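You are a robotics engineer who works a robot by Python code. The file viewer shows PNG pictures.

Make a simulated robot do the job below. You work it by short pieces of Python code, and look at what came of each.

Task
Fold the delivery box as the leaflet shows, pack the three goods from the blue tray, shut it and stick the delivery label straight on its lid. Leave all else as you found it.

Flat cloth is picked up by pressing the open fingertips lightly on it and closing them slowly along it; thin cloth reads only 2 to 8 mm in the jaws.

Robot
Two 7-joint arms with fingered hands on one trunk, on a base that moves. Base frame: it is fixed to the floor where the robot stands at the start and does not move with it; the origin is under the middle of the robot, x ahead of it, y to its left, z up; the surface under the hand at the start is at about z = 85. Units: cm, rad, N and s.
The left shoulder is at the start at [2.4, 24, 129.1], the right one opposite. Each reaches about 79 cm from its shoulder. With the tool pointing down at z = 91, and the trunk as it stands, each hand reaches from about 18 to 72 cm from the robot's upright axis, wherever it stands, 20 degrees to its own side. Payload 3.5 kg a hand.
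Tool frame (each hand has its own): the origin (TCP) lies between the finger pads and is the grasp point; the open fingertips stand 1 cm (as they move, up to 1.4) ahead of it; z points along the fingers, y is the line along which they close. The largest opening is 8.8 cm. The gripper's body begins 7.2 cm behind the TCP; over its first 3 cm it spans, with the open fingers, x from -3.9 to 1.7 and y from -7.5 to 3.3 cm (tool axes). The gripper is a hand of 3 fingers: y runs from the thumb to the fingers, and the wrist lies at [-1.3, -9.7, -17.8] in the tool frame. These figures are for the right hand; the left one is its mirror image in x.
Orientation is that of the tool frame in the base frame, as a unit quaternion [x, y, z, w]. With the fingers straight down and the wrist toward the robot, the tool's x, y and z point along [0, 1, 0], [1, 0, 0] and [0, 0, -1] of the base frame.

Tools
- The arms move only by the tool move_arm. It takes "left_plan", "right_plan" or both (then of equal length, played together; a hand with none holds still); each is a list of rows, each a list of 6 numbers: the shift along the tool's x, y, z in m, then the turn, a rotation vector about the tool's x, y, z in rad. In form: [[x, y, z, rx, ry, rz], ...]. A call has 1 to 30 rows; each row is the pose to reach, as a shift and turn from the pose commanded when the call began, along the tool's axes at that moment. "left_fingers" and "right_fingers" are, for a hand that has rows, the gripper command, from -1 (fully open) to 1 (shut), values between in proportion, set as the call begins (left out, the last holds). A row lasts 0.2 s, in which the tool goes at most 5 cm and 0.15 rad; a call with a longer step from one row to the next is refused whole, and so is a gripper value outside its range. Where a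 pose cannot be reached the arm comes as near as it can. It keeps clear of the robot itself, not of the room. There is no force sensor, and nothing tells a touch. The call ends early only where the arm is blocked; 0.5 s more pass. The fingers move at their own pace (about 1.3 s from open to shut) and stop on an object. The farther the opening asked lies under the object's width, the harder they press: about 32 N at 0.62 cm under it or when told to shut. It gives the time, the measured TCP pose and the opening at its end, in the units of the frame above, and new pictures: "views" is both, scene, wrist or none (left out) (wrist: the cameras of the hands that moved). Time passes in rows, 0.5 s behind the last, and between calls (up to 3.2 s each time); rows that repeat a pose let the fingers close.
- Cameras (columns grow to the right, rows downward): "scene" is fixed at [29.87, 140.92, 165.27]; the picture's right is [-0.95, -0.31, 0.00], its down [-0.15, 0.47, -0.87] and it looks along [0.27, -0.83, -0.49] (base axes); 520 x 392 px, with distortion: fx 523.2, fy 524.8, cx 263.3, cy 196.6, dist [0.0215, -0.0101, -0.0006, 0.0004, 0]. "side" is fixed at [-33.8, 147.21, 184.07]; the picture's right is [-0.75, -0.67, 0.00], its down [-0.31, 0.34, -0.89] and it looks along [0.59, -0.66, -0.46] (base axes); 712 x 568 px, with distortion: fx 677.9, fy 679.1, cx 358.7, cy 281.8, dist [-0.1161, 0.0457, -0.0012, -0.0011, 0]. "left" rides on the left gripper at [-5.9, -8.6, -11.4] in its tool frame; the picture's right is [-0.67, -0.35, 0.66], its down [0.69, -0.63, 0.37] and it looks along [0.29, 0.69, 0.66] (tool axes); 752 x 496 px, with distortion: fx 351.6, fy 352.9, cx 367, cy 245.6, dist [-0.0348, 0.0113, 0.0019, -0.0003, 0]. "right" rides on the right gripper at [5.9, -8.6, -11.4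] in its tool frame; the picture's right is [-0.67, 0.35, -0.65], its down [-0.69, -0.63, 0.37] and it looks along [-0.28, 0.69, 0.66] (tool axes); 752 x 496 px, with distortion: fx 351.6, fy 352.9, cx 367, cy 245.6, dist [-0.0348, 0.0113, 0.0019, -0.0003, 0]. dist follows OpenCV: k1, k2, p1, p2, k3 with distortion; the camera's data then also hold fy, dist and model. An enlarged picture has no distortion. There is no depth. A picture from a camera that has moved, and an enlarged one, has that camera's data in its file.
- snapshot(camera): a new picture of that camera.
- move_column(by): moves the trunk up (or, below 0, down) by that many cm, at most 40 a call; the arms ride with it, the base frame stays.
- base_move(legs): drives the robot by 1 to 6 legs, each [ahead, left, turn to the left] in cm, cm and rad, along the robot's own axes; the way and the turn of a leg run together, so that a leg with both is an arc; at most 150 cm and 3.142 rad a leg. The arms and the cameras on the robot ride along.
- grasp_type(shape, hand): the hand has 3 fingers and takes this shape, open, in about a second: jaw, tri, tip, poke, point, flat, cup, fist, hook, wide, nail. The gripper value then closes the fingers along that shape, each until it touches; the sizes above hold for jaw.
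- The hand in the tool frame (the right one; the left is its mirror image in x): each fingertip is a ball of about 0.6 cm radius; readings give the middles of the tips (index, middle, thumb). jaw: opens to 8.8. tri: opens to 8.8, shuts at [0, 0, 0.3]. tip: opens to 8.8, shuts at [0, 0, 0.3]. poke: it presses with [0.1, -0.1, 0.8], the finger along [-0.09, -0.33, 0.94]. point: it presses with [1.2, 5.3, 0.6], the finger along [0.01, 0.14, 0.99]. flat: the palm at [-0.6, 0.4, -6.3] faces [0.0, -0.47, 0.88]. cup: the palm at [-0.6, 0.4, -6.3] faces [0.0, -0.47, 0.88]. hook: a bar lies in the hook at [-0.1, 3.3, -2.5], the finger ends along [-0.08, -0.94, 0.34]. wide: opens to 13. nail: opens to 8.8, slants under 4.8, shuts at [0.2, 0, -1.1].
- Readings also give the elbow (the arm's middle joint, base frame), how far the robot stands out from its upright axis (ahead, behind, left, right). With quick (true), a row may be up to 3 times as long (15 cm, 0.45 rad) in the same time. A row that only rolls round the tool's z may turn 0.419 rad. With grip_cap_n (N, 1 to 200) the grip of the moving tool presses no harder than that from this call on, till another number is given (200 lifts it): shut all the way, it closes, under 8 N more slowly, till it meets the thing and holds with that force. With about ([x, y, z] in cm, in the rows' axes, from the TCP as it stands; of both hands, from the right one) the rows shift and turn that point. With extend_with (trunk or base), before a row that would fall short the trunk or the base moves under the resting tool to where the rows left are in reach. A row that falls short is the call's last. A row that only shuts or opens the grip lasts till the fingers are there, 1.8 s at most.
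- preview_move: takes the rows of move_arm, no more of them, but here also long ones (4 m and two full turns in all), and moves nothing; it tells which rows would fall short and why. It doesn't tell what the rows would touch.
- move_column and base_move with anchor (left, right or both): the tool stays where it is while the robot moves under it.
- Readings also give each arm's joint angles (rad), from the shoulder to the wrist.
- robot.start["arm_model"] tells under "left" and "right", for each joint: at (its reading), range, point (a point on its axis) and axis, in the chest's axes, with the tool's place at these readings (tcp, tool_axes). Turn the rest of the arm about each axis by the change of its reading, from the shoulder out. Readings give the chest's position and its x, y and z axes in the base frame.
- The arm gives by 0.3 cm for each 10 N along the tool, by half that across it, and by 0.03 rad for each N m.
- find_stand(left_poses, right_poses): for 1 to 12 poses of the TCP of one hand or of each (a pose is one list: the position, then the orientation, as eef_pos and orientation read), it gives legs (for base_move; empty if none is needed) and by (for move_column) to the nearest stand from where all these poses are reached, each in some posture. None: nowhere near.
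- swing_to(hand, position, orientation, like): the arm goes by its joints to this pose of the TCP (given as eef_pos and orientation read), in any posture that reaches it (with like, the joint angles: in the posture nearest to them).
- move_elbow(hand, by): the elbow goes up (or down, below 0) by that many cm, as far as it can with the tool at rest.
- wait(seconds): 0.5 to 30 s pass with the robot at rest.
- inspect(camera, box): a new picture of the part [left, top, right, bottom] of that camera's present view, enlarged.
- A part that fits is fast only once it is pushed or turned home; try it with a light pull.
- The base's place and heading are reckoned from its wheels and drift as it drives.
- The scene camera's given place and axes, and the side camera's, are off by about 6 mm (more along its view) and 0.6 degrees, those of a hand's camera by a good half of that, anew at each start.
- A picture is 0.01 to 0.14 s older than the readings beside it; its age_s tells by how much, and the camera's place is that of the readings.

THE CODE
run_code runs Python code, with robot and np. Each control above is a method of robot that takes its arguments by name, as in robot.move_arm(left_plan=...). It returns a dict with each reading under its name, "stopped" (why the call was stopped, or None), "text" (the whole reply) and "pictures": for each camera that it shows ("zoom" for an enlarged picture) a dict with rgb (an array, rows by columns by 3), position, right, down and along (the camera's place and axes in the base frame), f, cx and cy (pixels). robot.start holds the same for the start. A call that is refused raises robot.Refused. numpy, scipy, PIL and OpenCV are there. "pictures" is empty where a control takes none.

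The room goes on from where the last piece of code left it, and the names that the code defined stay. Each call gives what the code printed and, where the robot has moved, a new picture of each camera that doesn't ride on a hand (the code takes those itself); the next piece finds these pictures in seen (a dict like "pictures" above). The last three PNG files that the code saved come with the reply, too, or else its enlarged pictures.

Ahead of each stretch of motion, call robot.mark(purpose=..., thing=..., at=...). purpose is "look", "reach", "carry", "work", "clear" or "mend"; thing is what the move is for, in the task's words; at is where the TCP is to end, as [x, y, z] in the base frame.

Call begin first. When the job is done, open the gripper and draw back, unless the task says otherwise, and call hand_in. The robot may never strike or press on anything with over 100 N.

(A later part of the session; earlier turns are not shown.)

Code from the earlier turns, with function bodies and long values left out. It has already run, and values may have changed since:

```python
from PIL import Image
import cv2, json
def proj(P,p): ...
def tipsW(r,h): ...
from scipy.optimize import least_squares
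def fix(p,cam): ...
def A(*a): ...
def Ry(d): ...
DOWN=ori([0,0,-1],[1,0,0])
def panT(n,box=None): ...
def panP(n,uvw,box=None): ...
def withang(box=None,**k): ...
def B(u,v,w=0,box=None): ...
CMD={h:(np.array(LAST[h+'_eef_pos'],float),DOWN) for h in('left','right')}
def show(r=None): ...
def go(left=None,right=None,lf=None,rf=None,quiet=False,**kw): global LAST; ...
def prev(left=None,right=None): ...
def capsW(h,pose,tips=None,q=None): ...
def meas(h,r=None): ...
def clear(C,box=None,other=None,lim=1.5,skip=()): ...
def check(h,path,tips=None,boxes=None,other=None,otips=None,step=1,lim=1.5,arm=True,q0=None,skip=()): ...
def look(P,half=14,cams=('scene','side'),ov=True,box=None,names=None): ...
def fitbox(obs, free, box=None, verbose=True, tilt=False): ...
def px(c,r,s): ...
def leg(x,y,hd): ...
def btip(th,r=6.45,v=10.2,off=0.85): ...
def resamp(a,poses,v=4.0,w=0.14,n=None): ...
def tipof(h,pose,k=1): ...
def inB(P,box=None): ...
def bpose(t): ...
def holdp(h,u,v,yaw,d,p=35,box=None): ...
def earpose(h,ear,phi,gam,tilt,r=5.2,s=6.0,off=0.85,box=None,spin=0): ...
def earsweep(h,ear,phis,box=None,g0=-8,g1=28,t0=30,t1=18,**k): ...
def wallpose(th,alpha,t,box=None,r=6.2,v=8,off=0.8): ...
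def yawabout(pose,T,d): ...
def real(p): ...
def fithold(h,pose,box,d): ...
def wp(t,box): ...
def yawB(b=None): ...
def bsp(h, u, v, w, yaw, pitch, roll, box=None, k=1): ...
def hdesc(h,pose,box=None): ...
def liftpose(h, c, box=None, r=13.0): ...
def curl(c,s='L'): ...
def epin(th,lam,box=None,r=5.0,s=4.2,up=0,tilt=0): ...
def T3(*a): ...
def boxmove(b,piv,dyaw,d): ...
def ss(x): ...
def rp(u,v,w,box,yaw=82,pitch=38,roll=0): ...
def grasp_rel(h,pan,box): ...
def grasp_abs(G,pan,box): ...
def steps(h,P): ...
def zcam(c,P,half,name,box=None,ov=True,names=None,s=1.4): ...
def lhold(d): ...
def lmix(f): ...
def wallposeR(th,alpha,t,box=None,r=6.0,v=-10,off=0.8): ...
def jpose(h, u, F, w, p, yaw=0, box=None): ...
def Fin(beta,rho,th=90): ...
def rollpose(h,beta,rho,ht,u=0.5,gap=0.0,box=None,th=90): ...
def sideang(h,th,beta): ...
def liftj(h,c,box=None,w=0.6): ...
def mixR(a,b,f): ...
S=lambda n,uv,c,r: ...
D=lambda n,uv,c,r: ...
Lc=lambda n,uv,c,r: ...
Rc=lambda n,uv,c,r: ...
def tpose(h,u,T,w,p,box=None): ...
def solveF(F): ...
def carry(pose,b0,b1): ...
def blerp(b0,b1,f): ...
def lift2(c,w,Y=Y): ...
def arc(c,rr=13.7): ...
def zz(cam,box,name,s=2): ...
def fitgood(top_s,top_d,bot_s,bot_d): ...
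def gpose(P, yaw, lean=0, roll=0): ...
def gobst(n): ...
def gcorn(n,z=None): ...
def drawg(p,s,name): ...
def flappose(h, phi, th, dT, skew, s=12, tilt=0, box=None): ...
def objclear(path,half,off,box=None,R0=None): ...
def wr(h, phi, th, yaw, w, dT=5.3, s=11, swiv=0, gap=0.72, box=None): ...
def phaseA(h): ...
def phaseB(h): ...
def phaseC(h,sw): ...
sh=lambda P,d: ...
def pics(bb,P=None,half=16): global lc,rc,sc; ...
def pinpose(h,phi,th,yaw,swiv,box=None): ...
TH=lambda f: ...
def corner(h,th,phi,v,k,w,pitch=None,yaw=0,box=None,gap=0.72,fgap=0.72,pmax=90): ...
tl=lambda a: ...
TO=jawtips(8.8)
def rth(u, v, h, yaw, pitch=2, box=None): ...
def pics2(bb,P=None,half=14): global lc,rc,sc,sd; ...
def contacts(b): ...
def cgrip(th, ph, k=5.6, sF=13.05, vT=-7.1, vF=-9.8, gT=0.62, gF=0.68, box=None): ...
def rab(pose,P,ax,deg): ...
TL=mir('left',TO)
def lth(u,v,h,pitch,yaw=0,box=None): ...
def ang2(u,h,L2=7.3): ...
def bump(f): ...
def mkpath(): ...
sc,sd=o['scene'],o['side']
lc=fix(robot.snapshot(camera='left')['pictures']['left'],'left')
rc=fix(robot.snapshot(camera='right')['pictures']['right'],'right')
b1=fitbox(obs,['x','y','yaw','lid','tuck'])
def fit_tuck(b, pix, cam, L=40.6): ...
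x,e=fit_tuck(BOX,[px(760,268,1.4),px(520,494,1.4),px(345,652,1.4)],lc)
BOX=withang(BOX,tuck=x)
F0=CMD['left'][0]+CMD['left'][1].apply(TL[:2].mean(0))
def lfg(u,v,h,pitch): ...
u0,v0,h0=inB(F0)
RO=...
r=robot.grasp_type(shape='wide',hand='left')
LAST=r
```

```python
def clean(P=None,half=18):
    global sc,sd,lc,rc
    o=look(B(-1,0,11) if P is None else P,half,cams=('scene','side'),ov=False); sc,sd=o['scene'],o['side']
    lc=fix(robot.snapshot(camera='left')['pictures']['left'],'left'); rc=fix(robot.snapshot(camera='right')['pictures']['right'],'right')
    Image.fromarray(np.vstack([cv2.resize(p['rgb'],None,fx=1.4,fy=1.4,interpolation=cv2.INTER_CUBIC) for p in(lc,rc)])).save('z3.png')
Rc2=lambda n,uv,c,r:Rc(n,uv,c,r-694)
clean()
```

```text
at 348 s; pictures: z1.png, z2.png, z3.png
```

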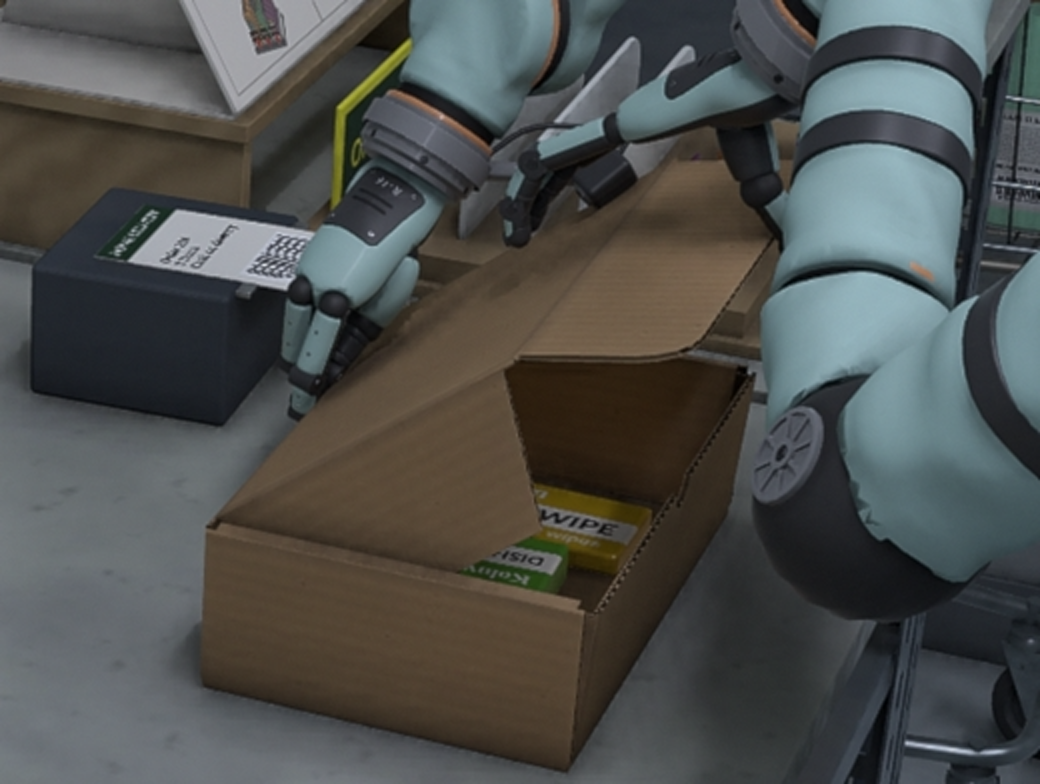

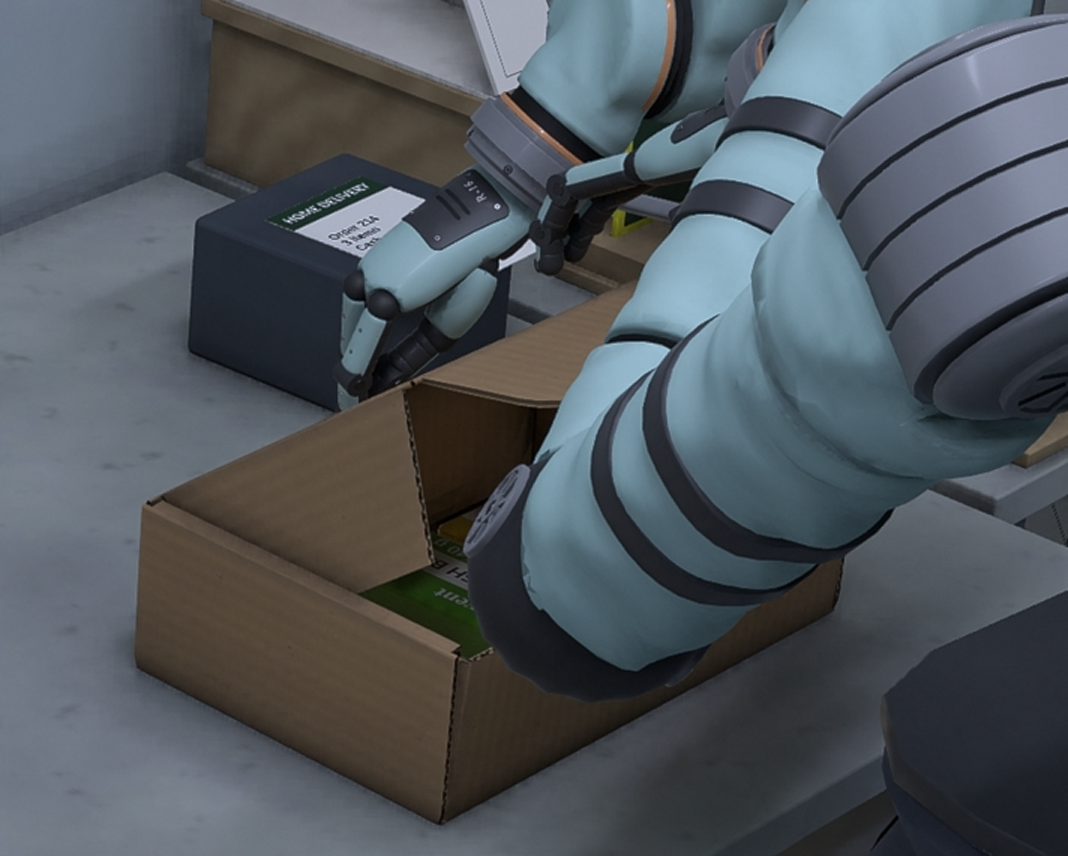

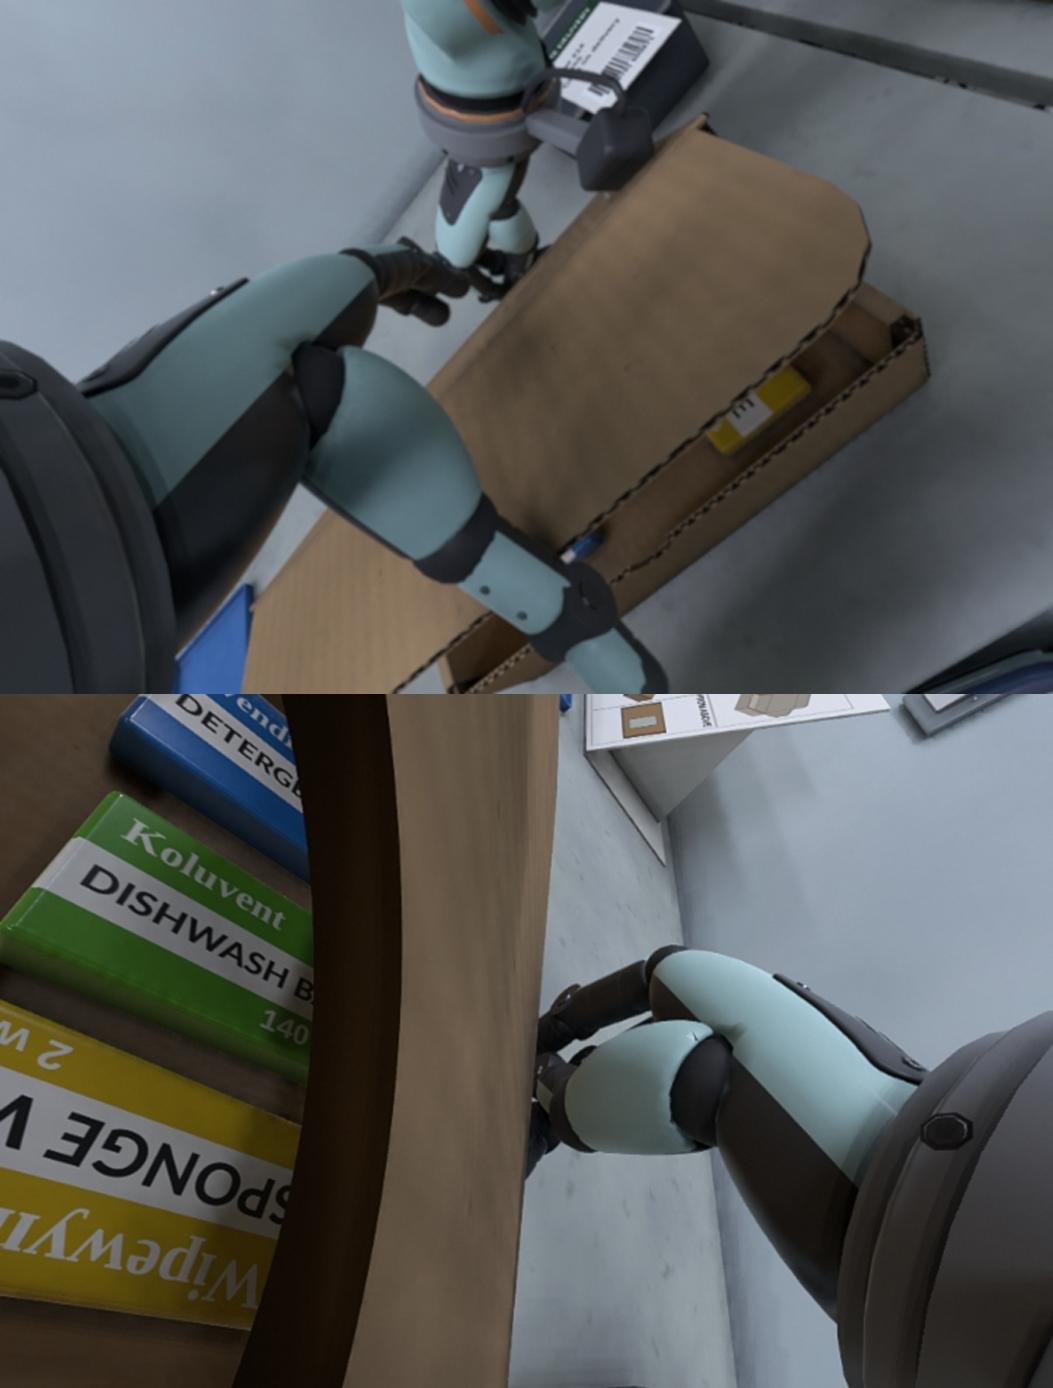

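```python
obs=[S('floor',(8.55,13.5),201,684),S('floor',(-8.55,13.5),568,772),S('outL',(8.65,21.45),206,528),S('tuck',(33.2,12),522,357),S('flL',(30,19.4),543,529),S('front',(-16.4,-13.25),753,374),
D('floor',(8.55,13.5),135,665),D('floor',(-8.55,13.5),442,825),D('outL',(8.65,21.45),144,505),D('floor',(-8.55,-13.5),835,610),D('flL',(30,19.4),433,563),D('tuck',(33.2,12),420,380),
Lc('tuck',(33.2,-12),700,127),Lc('tuck',(33.2,12),256,603),Lc('floor',(-8.55,-13.5),929,375)]
b1=fitbox(obs,['x','y','yaw','lid','flL'])
x,e=fit_tuck(b1,[px(830,320,1.4),px(600,525,1.4),px(420,672,1.4)],lc); print(x,e)
x2,e=fit_tuck(b1,[px(706,335,2),px(770,246,2)],sc); print(x2,e)
BOX=withang(b1,tuck=(x+x2)/2); print('edge',inB(panP('tuck',[40.5,-3,0])).round(2),'crease',inB(panP('tuck',[33.2,-3,0])).round(2))
print(inB(tipsW(LAST,'left')).round(2),inB(tipsW(LAST,'right')).round(2))
print(clear(capsW('left',meas('left')),BOX,lim=3)); print(clear(capsW('right',meas('right')),BOX,lim=3))
print('rcam',inB(rc['position']))
pics2(BOX,B(-1,0,11),18)
```

```text
p [55.14 -4.29 85.05] ypr [-6.36  0.    0.  ] {'front': np.float64(86.0), 'back': 87.5, 'beL': 92, 'lid': np.float64(54.8), 'beR': np.float64(93.8), 'tuck': np.float64(47.8), 'feL': np.float64(90.6), 'feR': np.float64(94.8), 'outL': 90, 'topL': 90.0, 'inL': 90.0, 'outR': 90, 'topR': 90.0, 'inR': 90.0, 'flL': np.float64(91.4), 'flR': 89} 
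res [ 0.19 -0.01  0.01 -0.15  0.13  0.03 -0.18  0.13 -0.09 -0.02  0.09 -0.12  0.2   0.   -0.02 -0.12  0.11 -0.04 -0.09 -0.08  0.03  0.   -0.02  0.12 -0.16  0.
  0.08 -0.07 -0.19  0.2 ]
27.0 [2.1 2.1 0.8]
25.75 [0.3 0.6]
edge [-11.47  -3.    19.59] crease [-4.31 -3.   18.16]
[[ -0.21  -3.1   18.2 ]
 [ -0.12  -1.57  18.01]
 [-14.33  -2.49  18.87]] [[ 9.54 -1.83  6.19]
 [ 9.57 -5.04  6.83]
 [ 9.87 -1.66  7.63]]
lid:1.7(middle3) tuck:1.0(thumb2)
back:-0.1(index2) lid:-0.6(body) tuck:1.5(body) flR:0.7(body)
rcam [-0.92 -9.69 16.63]
at 348 s; pictures: z1.png, z2.png, z3.png
```

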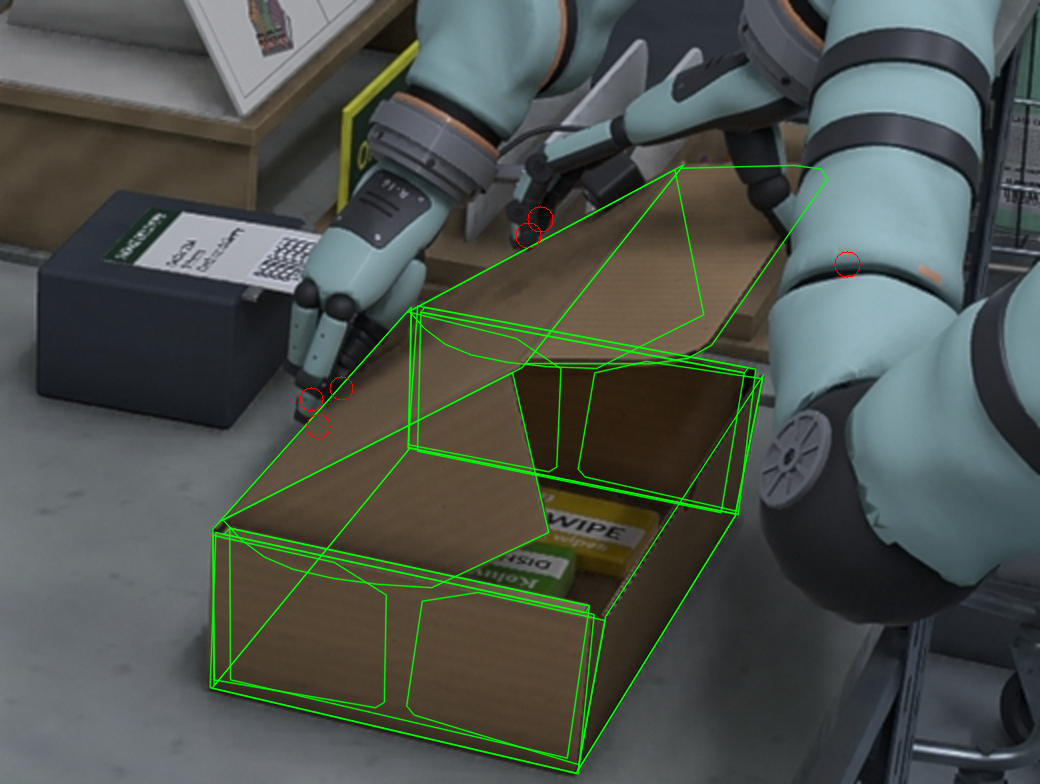

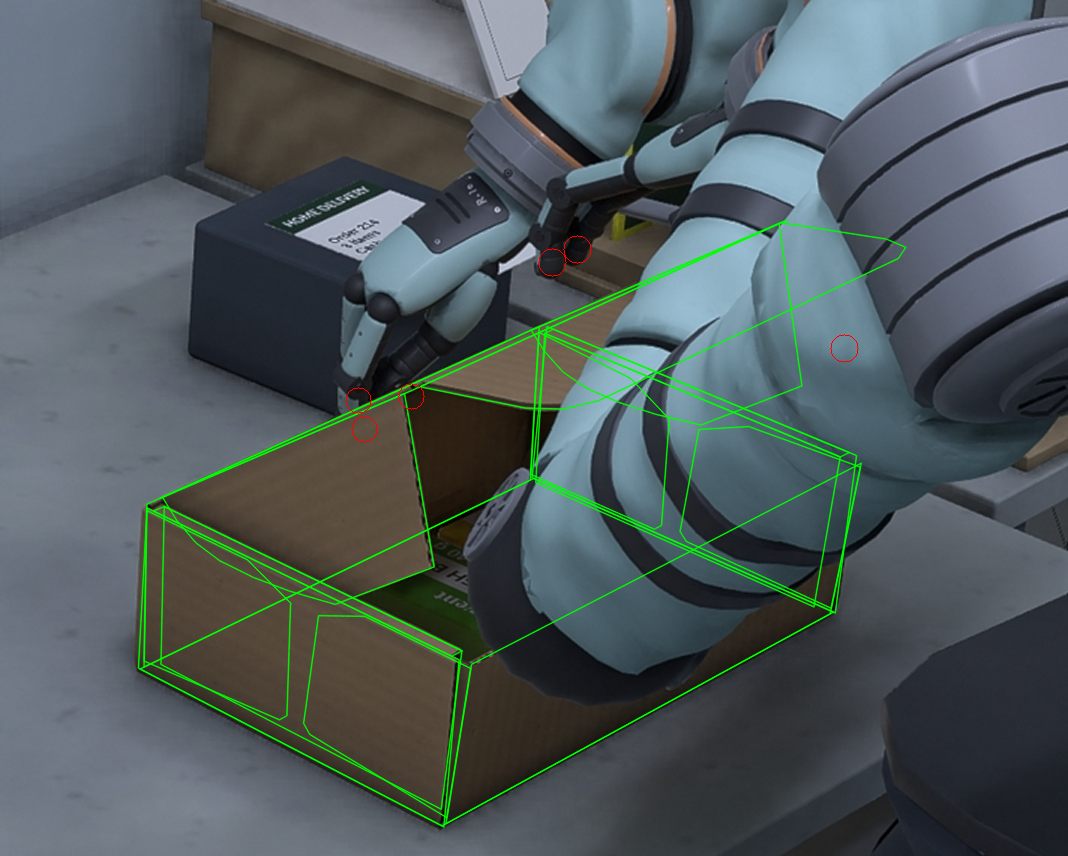

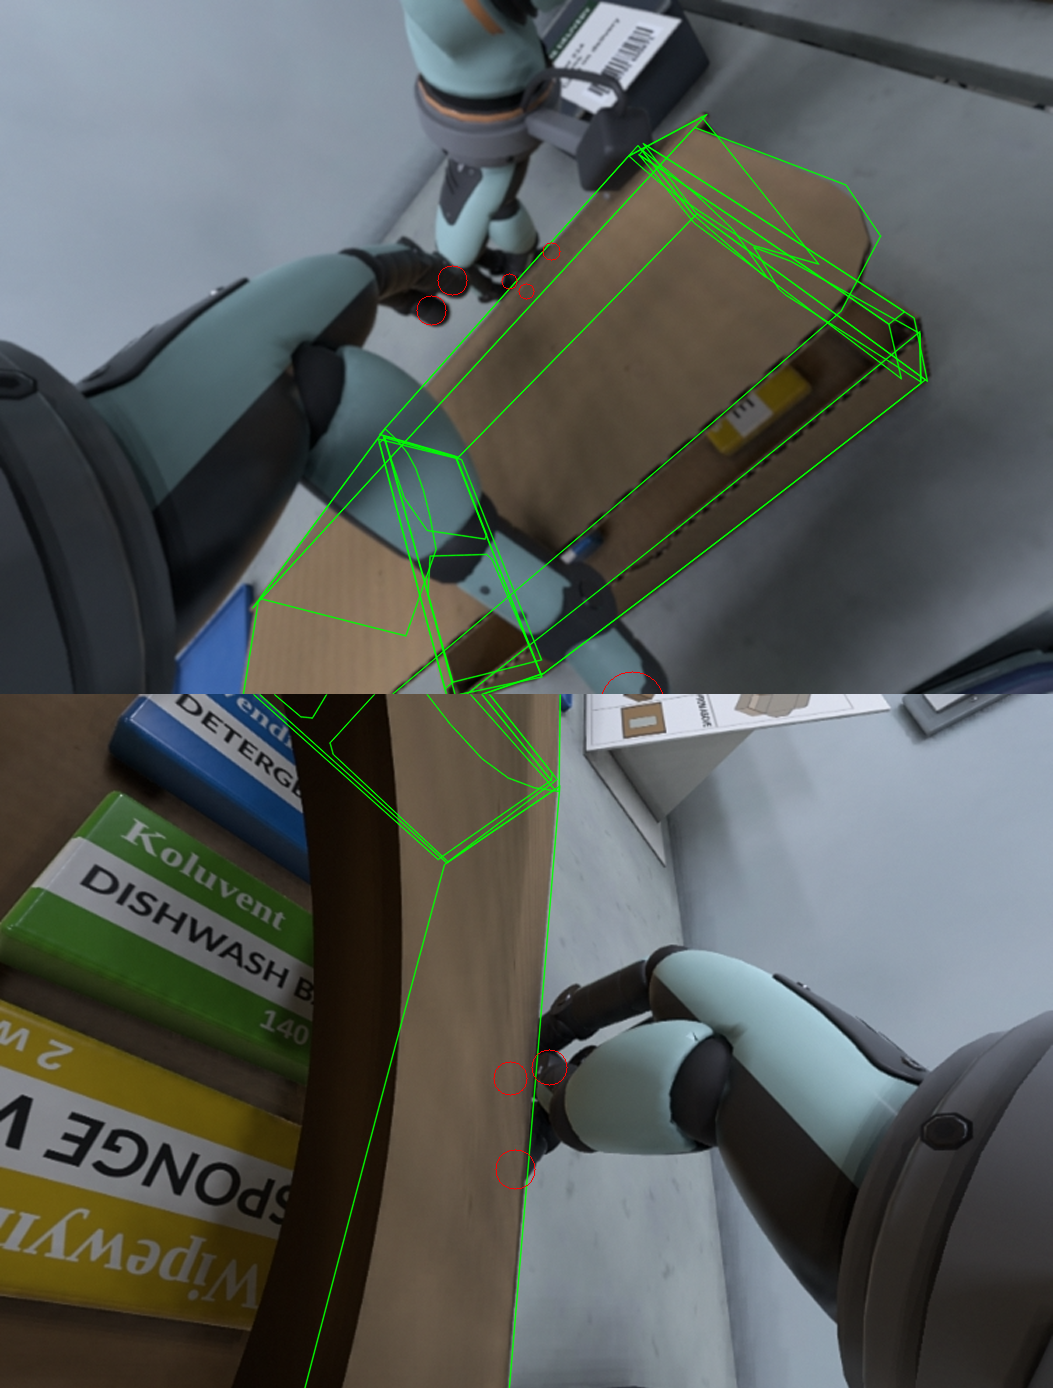

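```python
TW=np.array([[0.52,7.03,-1.24],[-1.01,7.09,-1.05],[0.1,-7.12,-1.35]]); TWL=TW*A(-1,1,1)
# notch
def onplane(pix,cam,panel,b=None):
    p,R=panT(panel,b); n=R.apply([0,0,1])
    f=lambda x:proj(p+R.apply([x[0],x[1],0]),cam)[0]-pix
    return least_squares(f,[-16,0]).x
for c,r in((665,505),(676,508),(686,492),(688,473)): print('notch',onplane(px(c,r,2),sc,'front').round(2))
def face(lid,phi,pitch,v,k0=6.3,a0=None,du=0,lift=0,box=None):
    b=withang(box,lid=lid,tuck=phi); al=pitch+33.5-(180-(lid-2.5+phi)); a0=A0 if a0 is None else a0
    k=k0-0.62*np.radians(al-a0); c=panP('tuck',[33.2+k,v,-0.72-lift],b)+b['R'].apply([du,0,0]); R=b['R']*Ry(pitch-90)*DOWN
    return (c-R.apply(TWL[2]),R),b,k
print(inB(panP('tuck',[39.5,0,-0.72])),inB(panP('tuck',[39.5,0,0])))
A0=90+33.5-(180-(54.8-2.5+26.4))
SCH=[(54.8,26.4,90,0),(55.5,40,89,0),(56.5,55,85,.1),(57.5,70,79,.2),(59,85,72,.3),(61,97,67,.4),(64,102,66,.4),(68,102,66,.4),(72,100,66,.4)]
VP=0
FP=[face(l,f,p,VP,du=d) for l,f,p,d in SCH]
for (p,R),b,k in FP: print(inB(p+R.apply(TWL[2])).round(2),round(k,2),'edge',inB(panP('tuck',[40.5,0,0],b)).round(2))
check('left',[f[0] for f in FP],TW,[f[1] for f in FP],[meas('right')],None,lim=2)
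```

```text
notch [-17.78   4.83]
notch [-16.37   2.18]
notch [-16.41   0.54]
notch [-17.58   0.93]
[-10.35   0.    20.1 ] [-10.49   0.    19.4 ]
[-10.35  -0.    20.1 ] 6.3 edge [-11.48   0.    19.59]
[-10.63  -0.    18.39] 6.16 edge [-11.73   0.    17.61]
[-10.45   0.    16.48] 6.03 edge [-11.52   0.    15.38]
[-9.84  0.   14.72] 5.92 edge [-10.76   0.    13.33]
[-8.91  0.   13.06] 5.82 edge [-9.57  0.   11.45]
[-7.97 -0.   11.76] 5.72 edge [-8.37 -0.   10.03]
[-7.67  0.   10.71] 5.64 edge [-7.85  0.    8.91]
[-7.81  0.    9.56] 5.6 edge [-7.88  0.    7.74]
[-8.07  0.    8.44] 5.58 edge [-8.08  0.    6.61]
0 [ 51.9  -3.8 103.8] tuck:-0.0(thumb2)
1 [ 51.7  -3.8 102.2] tuck:-0.0(thumb2)
2 [ 51.9  -3.8 100.8] tuck:-0.1(thumb2) hand:3.9(index3/body)
3 [52.6 -3.9 99.8] tuck:-0.2(thumb2) hand:3.5(index3/body)
4 [53.4 -4.  99. ] lid:1.3(thumb1) tuck:-0.3(thumb2) hand:3.2(index3/body)
5 [54.3 -4.1 98.4] lid:0.3(thumb1) tuck:-0.4(thumb2) hand:2.8(index3/body)
6 [54.5 -4.1 97.4] lid:-0.4(thumb1) tuck:-0.5(thumb1) hand:2.2(index3/body)
7 [54.4 -4.1 96.3] front:1.4(thumb2) lid:-0.8(thumb1) tuck:-0.8(thumb1) hand:1.7(index3/body)
8 [54.1 -4.1 95.2] front:0.4(thumb2) lid:-1.0(thumb1) tuck:-1.0(thumb1) hand:1.5(index3/body)
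q [ 0.82  0.27 -1.26  1.73  0.41 -1.97  2.18]
at 348 s; pictures: none, as the robot has not moved
```

```python
SCH=[(54.8,26.4,90,0),(55.5,40,88,0),(56.5,55,83,.1),(57.5,70,76,.2),(59,85,67,.3),(61,97,59,.4),(64,102,55,.4),(68,102,53,.4),(72,100,52,.4)]
FP=[face(l,f,p,VP,k0=6.1,du=d) for l,f,p,d in SCH]
for (p,R),b,k in FP: print(inB(p+R.apply(TWL[2])).round(2),round(k,2),'edge',inB(panP('tuck',[40.5,0,0],b)).round(2))
check('left',[f[0] for f in FP],TW,[f[1] for f in FP],[meas('right')],None,lim=2)
def lw(u,v,h,pitch,box=None):
    b=box or BOX; R=b['R']*Ry(pitch-90)*DOWN; return B(u,v,h,b)-R.apply(TWL[2]),R
AP=[lw(-14.5,-2.3,19.9,91.5),lw(-13.9,-1.8,20.9,91),lw(-12.7,-1.1,21.3,90.5),lw(-11.3,-.4,21.2,90),lw(-10.3,0,20.8,90)]
check('left',AP,TW,BOX,[meas('right')],None,lim=2)
PA=AP+[FP[0][0]]+resamp(FP[0][0],[f[0] for f in FP[1:4]],0.7,0.06)
print(len(PA),steps('left',PA)); r=prev(PA)
```

```text
[-10.16   0.    20.06] 6.1 edge [-11.48   0.    19.59]
[-10.44   0.    18.4 ] 5.97 edge [-11.73   0.    17.61]
[-10.28   0.    16.54] 5.85 edge [-11.52   0.    15.38]
[-9.71  0.   14.81] 5.75 edge [-10.76   0.    13.33]
[-8.82  0.   13.17] 5.67 edge [-9.57  0.   11.45]
[-7.92 -0.   11.87] 5.6 edge [-8.37 -0.   10.03]
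[-7.65  0.   10.78] 5.56 edge [-7.85  0.    8.91]
[-7.8   0.    9.62] 5.54 edge [-7.88  0.    7.74]
[-8.06  0.    8.49] 5.53 edge [-8.08  0.    6.61]
0 [ 52.1  -3.9 103.8] tuck:-0.0(thumb2)
1 [ 51.9  -3.8 102.3] tuck:-0.0(thumb2)
2 [ 52.1  -3.9 101.1] tuck:-0.1(thumb2)
3 [ 52.7  -3.9 100.3] tuck:-0.2(thumb2) hand:4.0(index3/body)
4 [53.4 -4.  99.8] lid:1.6(thumb1) tuck:-0.3(thumb2)
5 [54.  -4.1 99.4] lid:1.0(thumb1) tuck:-0.4(thumb2)
6 [54.1 -4.1 98.8] lid:0.6(thumb1) tuck:-0.4(thumb2)
7 [53.9 -4.  97.9] front:1.4(thumb2) lid:0.5(thumb1) tuck:-0.4(thumb2)
8 [53.5 -4.  96.9] front:0.5(thumb2) lid:0.4(thumb1) tuck:-0.4(thumb2) hand:4.0(index3/body)
q [ 0.82  0.27 -1.39  1.74  0.2  -2.07  2.32]
0 [ 47.5  -5.7 103.4] tuck:1.8(thumb2)
1 [ 48.2  -5.2 104.5] tuck:1.9(thumb2)
2 [ 49.5  -4.7 104.9] tuck:1.3(thumb2)
3 [ 51.   -4.1 104.9] tuck:0.9(thumb2)
4 [ 52.   -3.8 104.5] tuck:0.7(thumb2)
q [ 0.8   0.08 -0.73  1.84  1.06 -2.54  2.04]
12 (np.float64(1.576492456519212), np.float64(0.05870177554054109))
every row is in reach
left fingertips at the last pose, as now bent (base frame): [[59.1, -5.2, 103.1], [59.3, -3.7, 102.9], [45.5, -3.3, 99.8]]
at 348 s; pictures: scene, side
```

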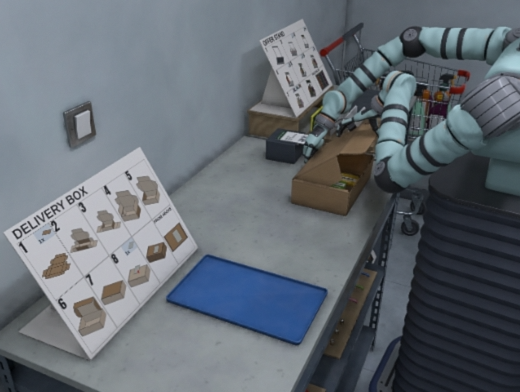

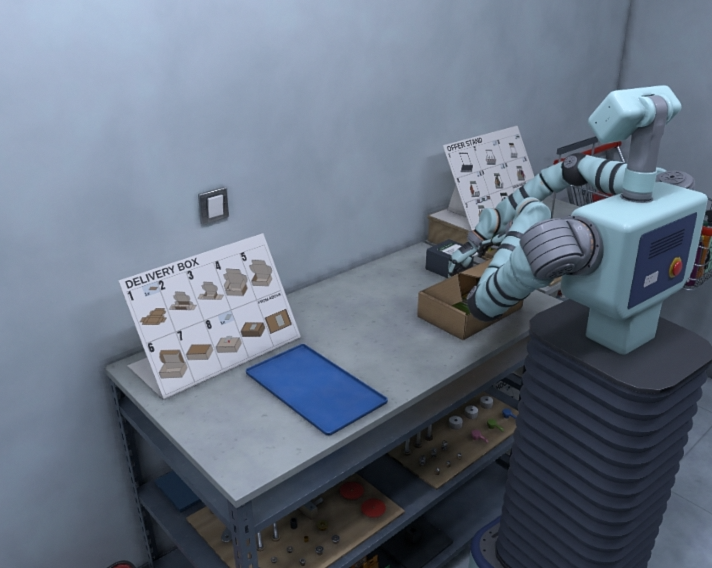

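```python
robot.mark(purpose='work',thing='delivery box: fold the tuck in',at=list(PA[-1][0]))
go(PA)
pics2(FP[3][1],B(-1,0,11),18)
print(inB(tipsW(LAST,'left')).round(2),inB(tipsW(LAST,'right')).round(2))
```

```text
left [ 52.55  -3.76 100.41] err [-0.15  0.16  0.13] rot [ 0.18  0.32 -0.31] w 12.96 elb [41.32, 27.19, 109.82] q [ 0.89  0.28 -1.11  1.87  0.81 -2.23  2.19] 
   tips [[-0.5, 7.1, -1.16], [0.99, 7.16, -1.11], [0.02, -7.11, -1.26]]
right [63.66 -9.08 91.47] err [-0.2  -0.33  0.12] rot [-0.23  0.24  0.02] w 0.14 elb [37.61, -25.96, 127.45] q [ 1.55  0.47 -2.17  1.09 -0.08  0.37  1.47] 
   tips [[0.55, 2.03, 0.31], [-0.81, -0.99, -0.3], [0.01, 2.3, -1.11]]
t 351.2 stopped None chest [7.89, 7.43, 127.95] base [9.58, 7.03, -0.204]
[[ 3.99 -0.31 18.16]
 [ 4.07  1.18 18.13]
 [-9.84  0.3  14.91]] [[ 9.24 -1.73  6.12]
 [ 9.36 -5.03  6.79]
 [ 9.64 -1.65  7.6 ]]
at 351 s; pictures: scene, side, z1.png, z2.png, z3.png
```

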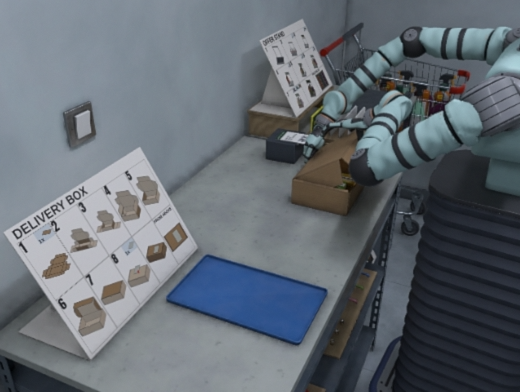

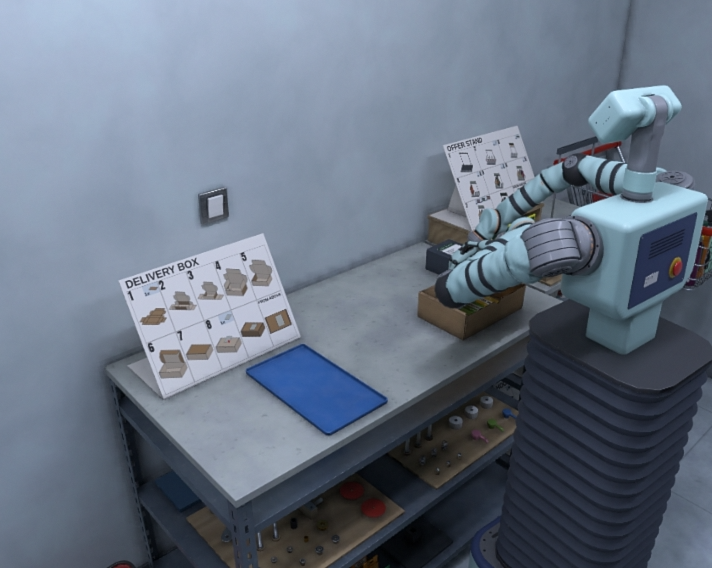

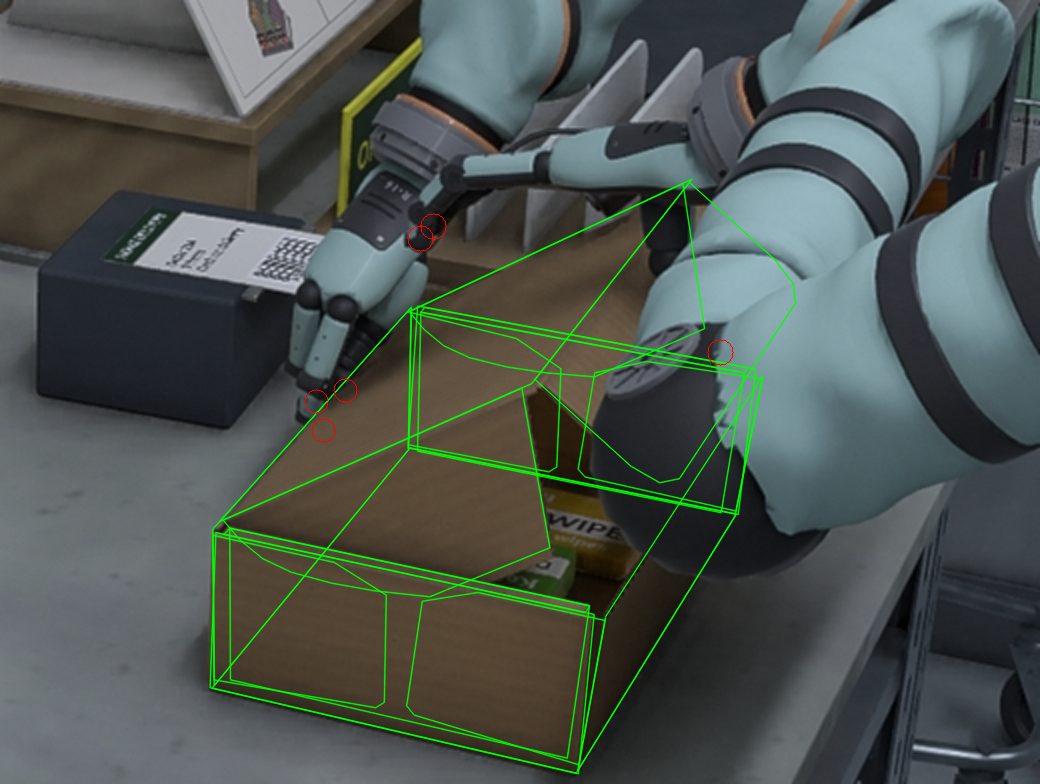

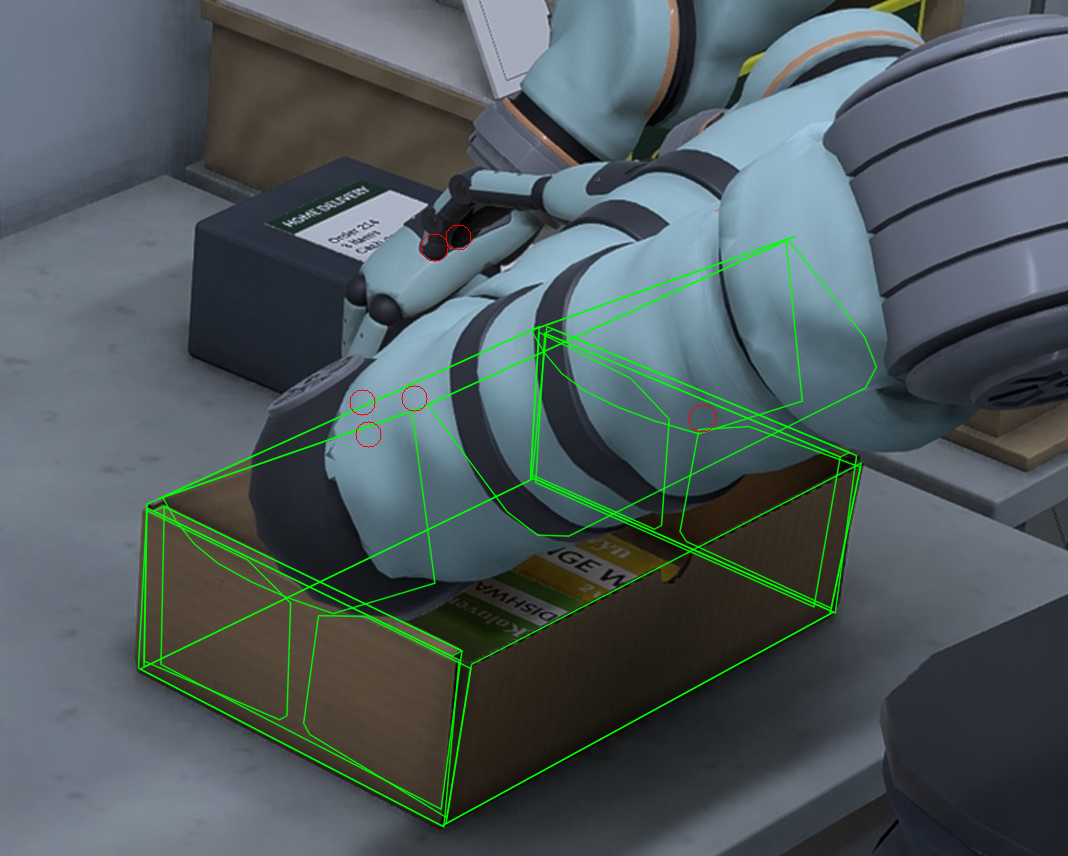

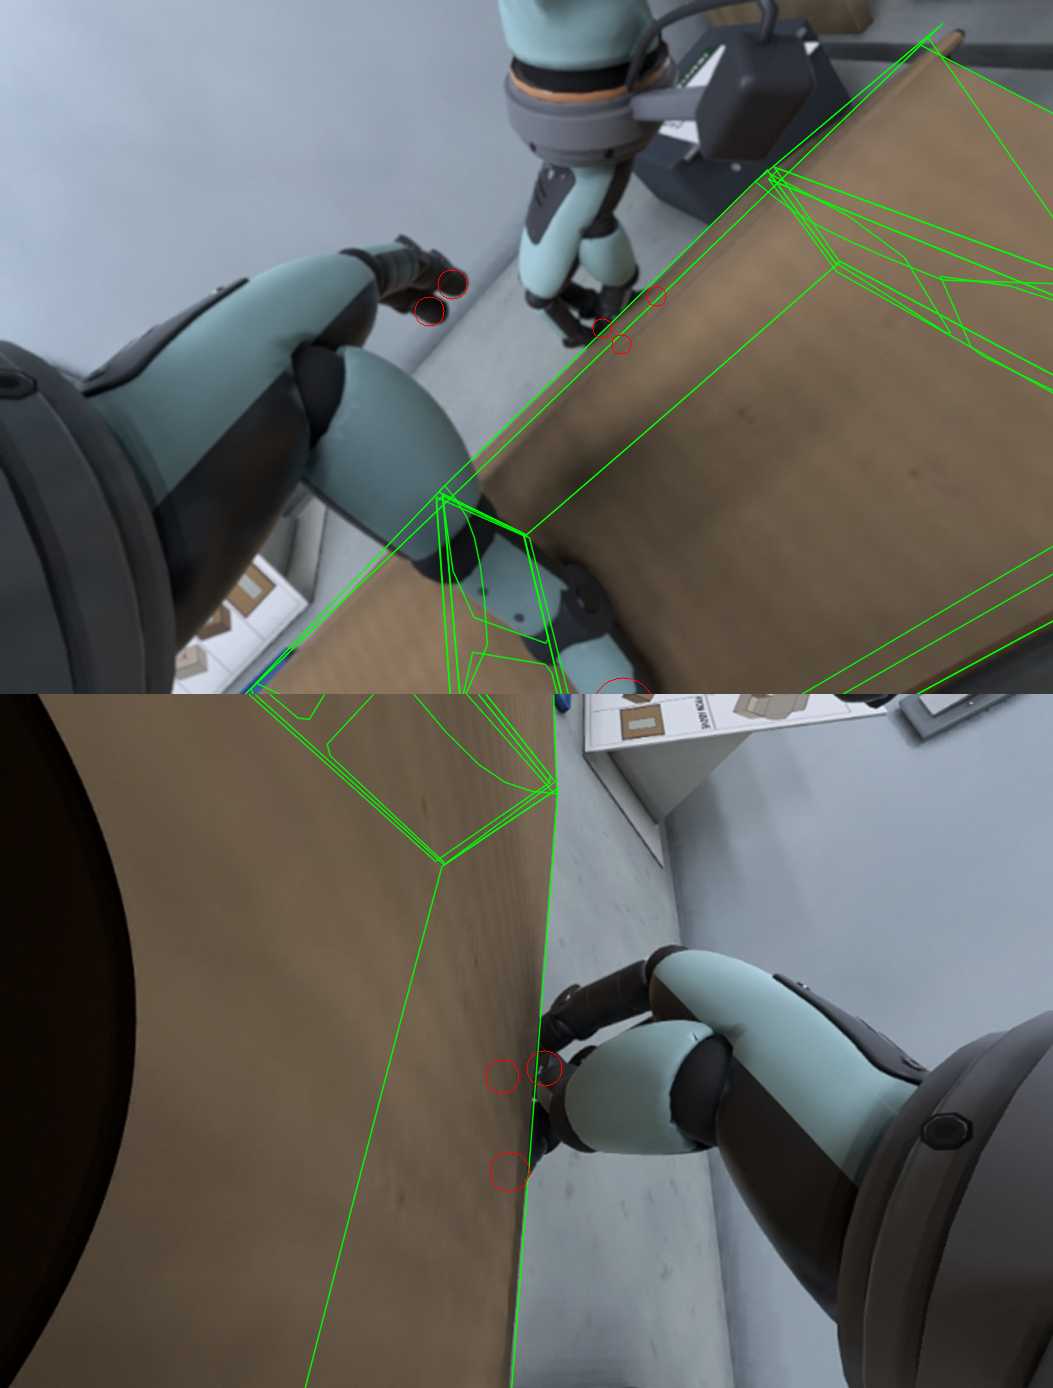

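```python
FP=[face(l,f,p,-0.2,k0=6.1,du=d) for l,f,p,d in SCH]
PB=resamp(CMD['left'],[f[0] for f in FP[4:7]],0.6,0.05)
print(len(PB),steps('left',PB))
robot.mark(purpose='work',thing='delivery box: fold the tuck in',at=list(PB[-1][0]))
go(PB)
pics2(FP[6][1],B(-3,0,9),16)
print(inB(tipsW(LAST,'left')).round(2),inB(tipsW(LAST,'right')).round(2))
```

```text
8 (np.float64(0.40735818529364315), np.float64(0.0458148928648512))
left [53.58 -4.07 98.96] err [-0.52  0.2   0.15] rot [ 0.33  0.19 -0.59] w 12.86 elb [41.55, 27.26, 109.71] q [ 0.91  0.29 -1.38  1.81  0.38 -2.13  2.35] 
   tips [[-0.5, 7.1, -1.16], [0.99, 7.16, -1.11], [-0.12, -7.07, -1.37]]
right [63.67 -9.08 91.5 ] err [-0.19 -0.33  0.15] rot [-0.33  0.27 -0.22] w 0.14 elb [37.3, -25.77, 127.53] q [ 1.55  0.46 -2.17  1.08 -0.08  0.37  1.47] 
   tips [[0.62, 1.99, 0.26], [-0.81, -0.99, -0.3], [0.01, 2.3, -1.11]]
t 353.1 stopped None chest [7.76, 7.43, 127.88] base [9.58, 7.03, -0.204]
[[ 3.59 -0.54 18.91]
 [ 3.68  0.95 18.91]
 [-8.17  0.01 11.  ]] [[ 9.17 -1.74  6.18]
 [ 9.36 -5.03  6.82]
 [ 9.66 -1.65  7.63]]
at 353 s; pictures: scene, side, z1.png, z2.png, z3.png
```

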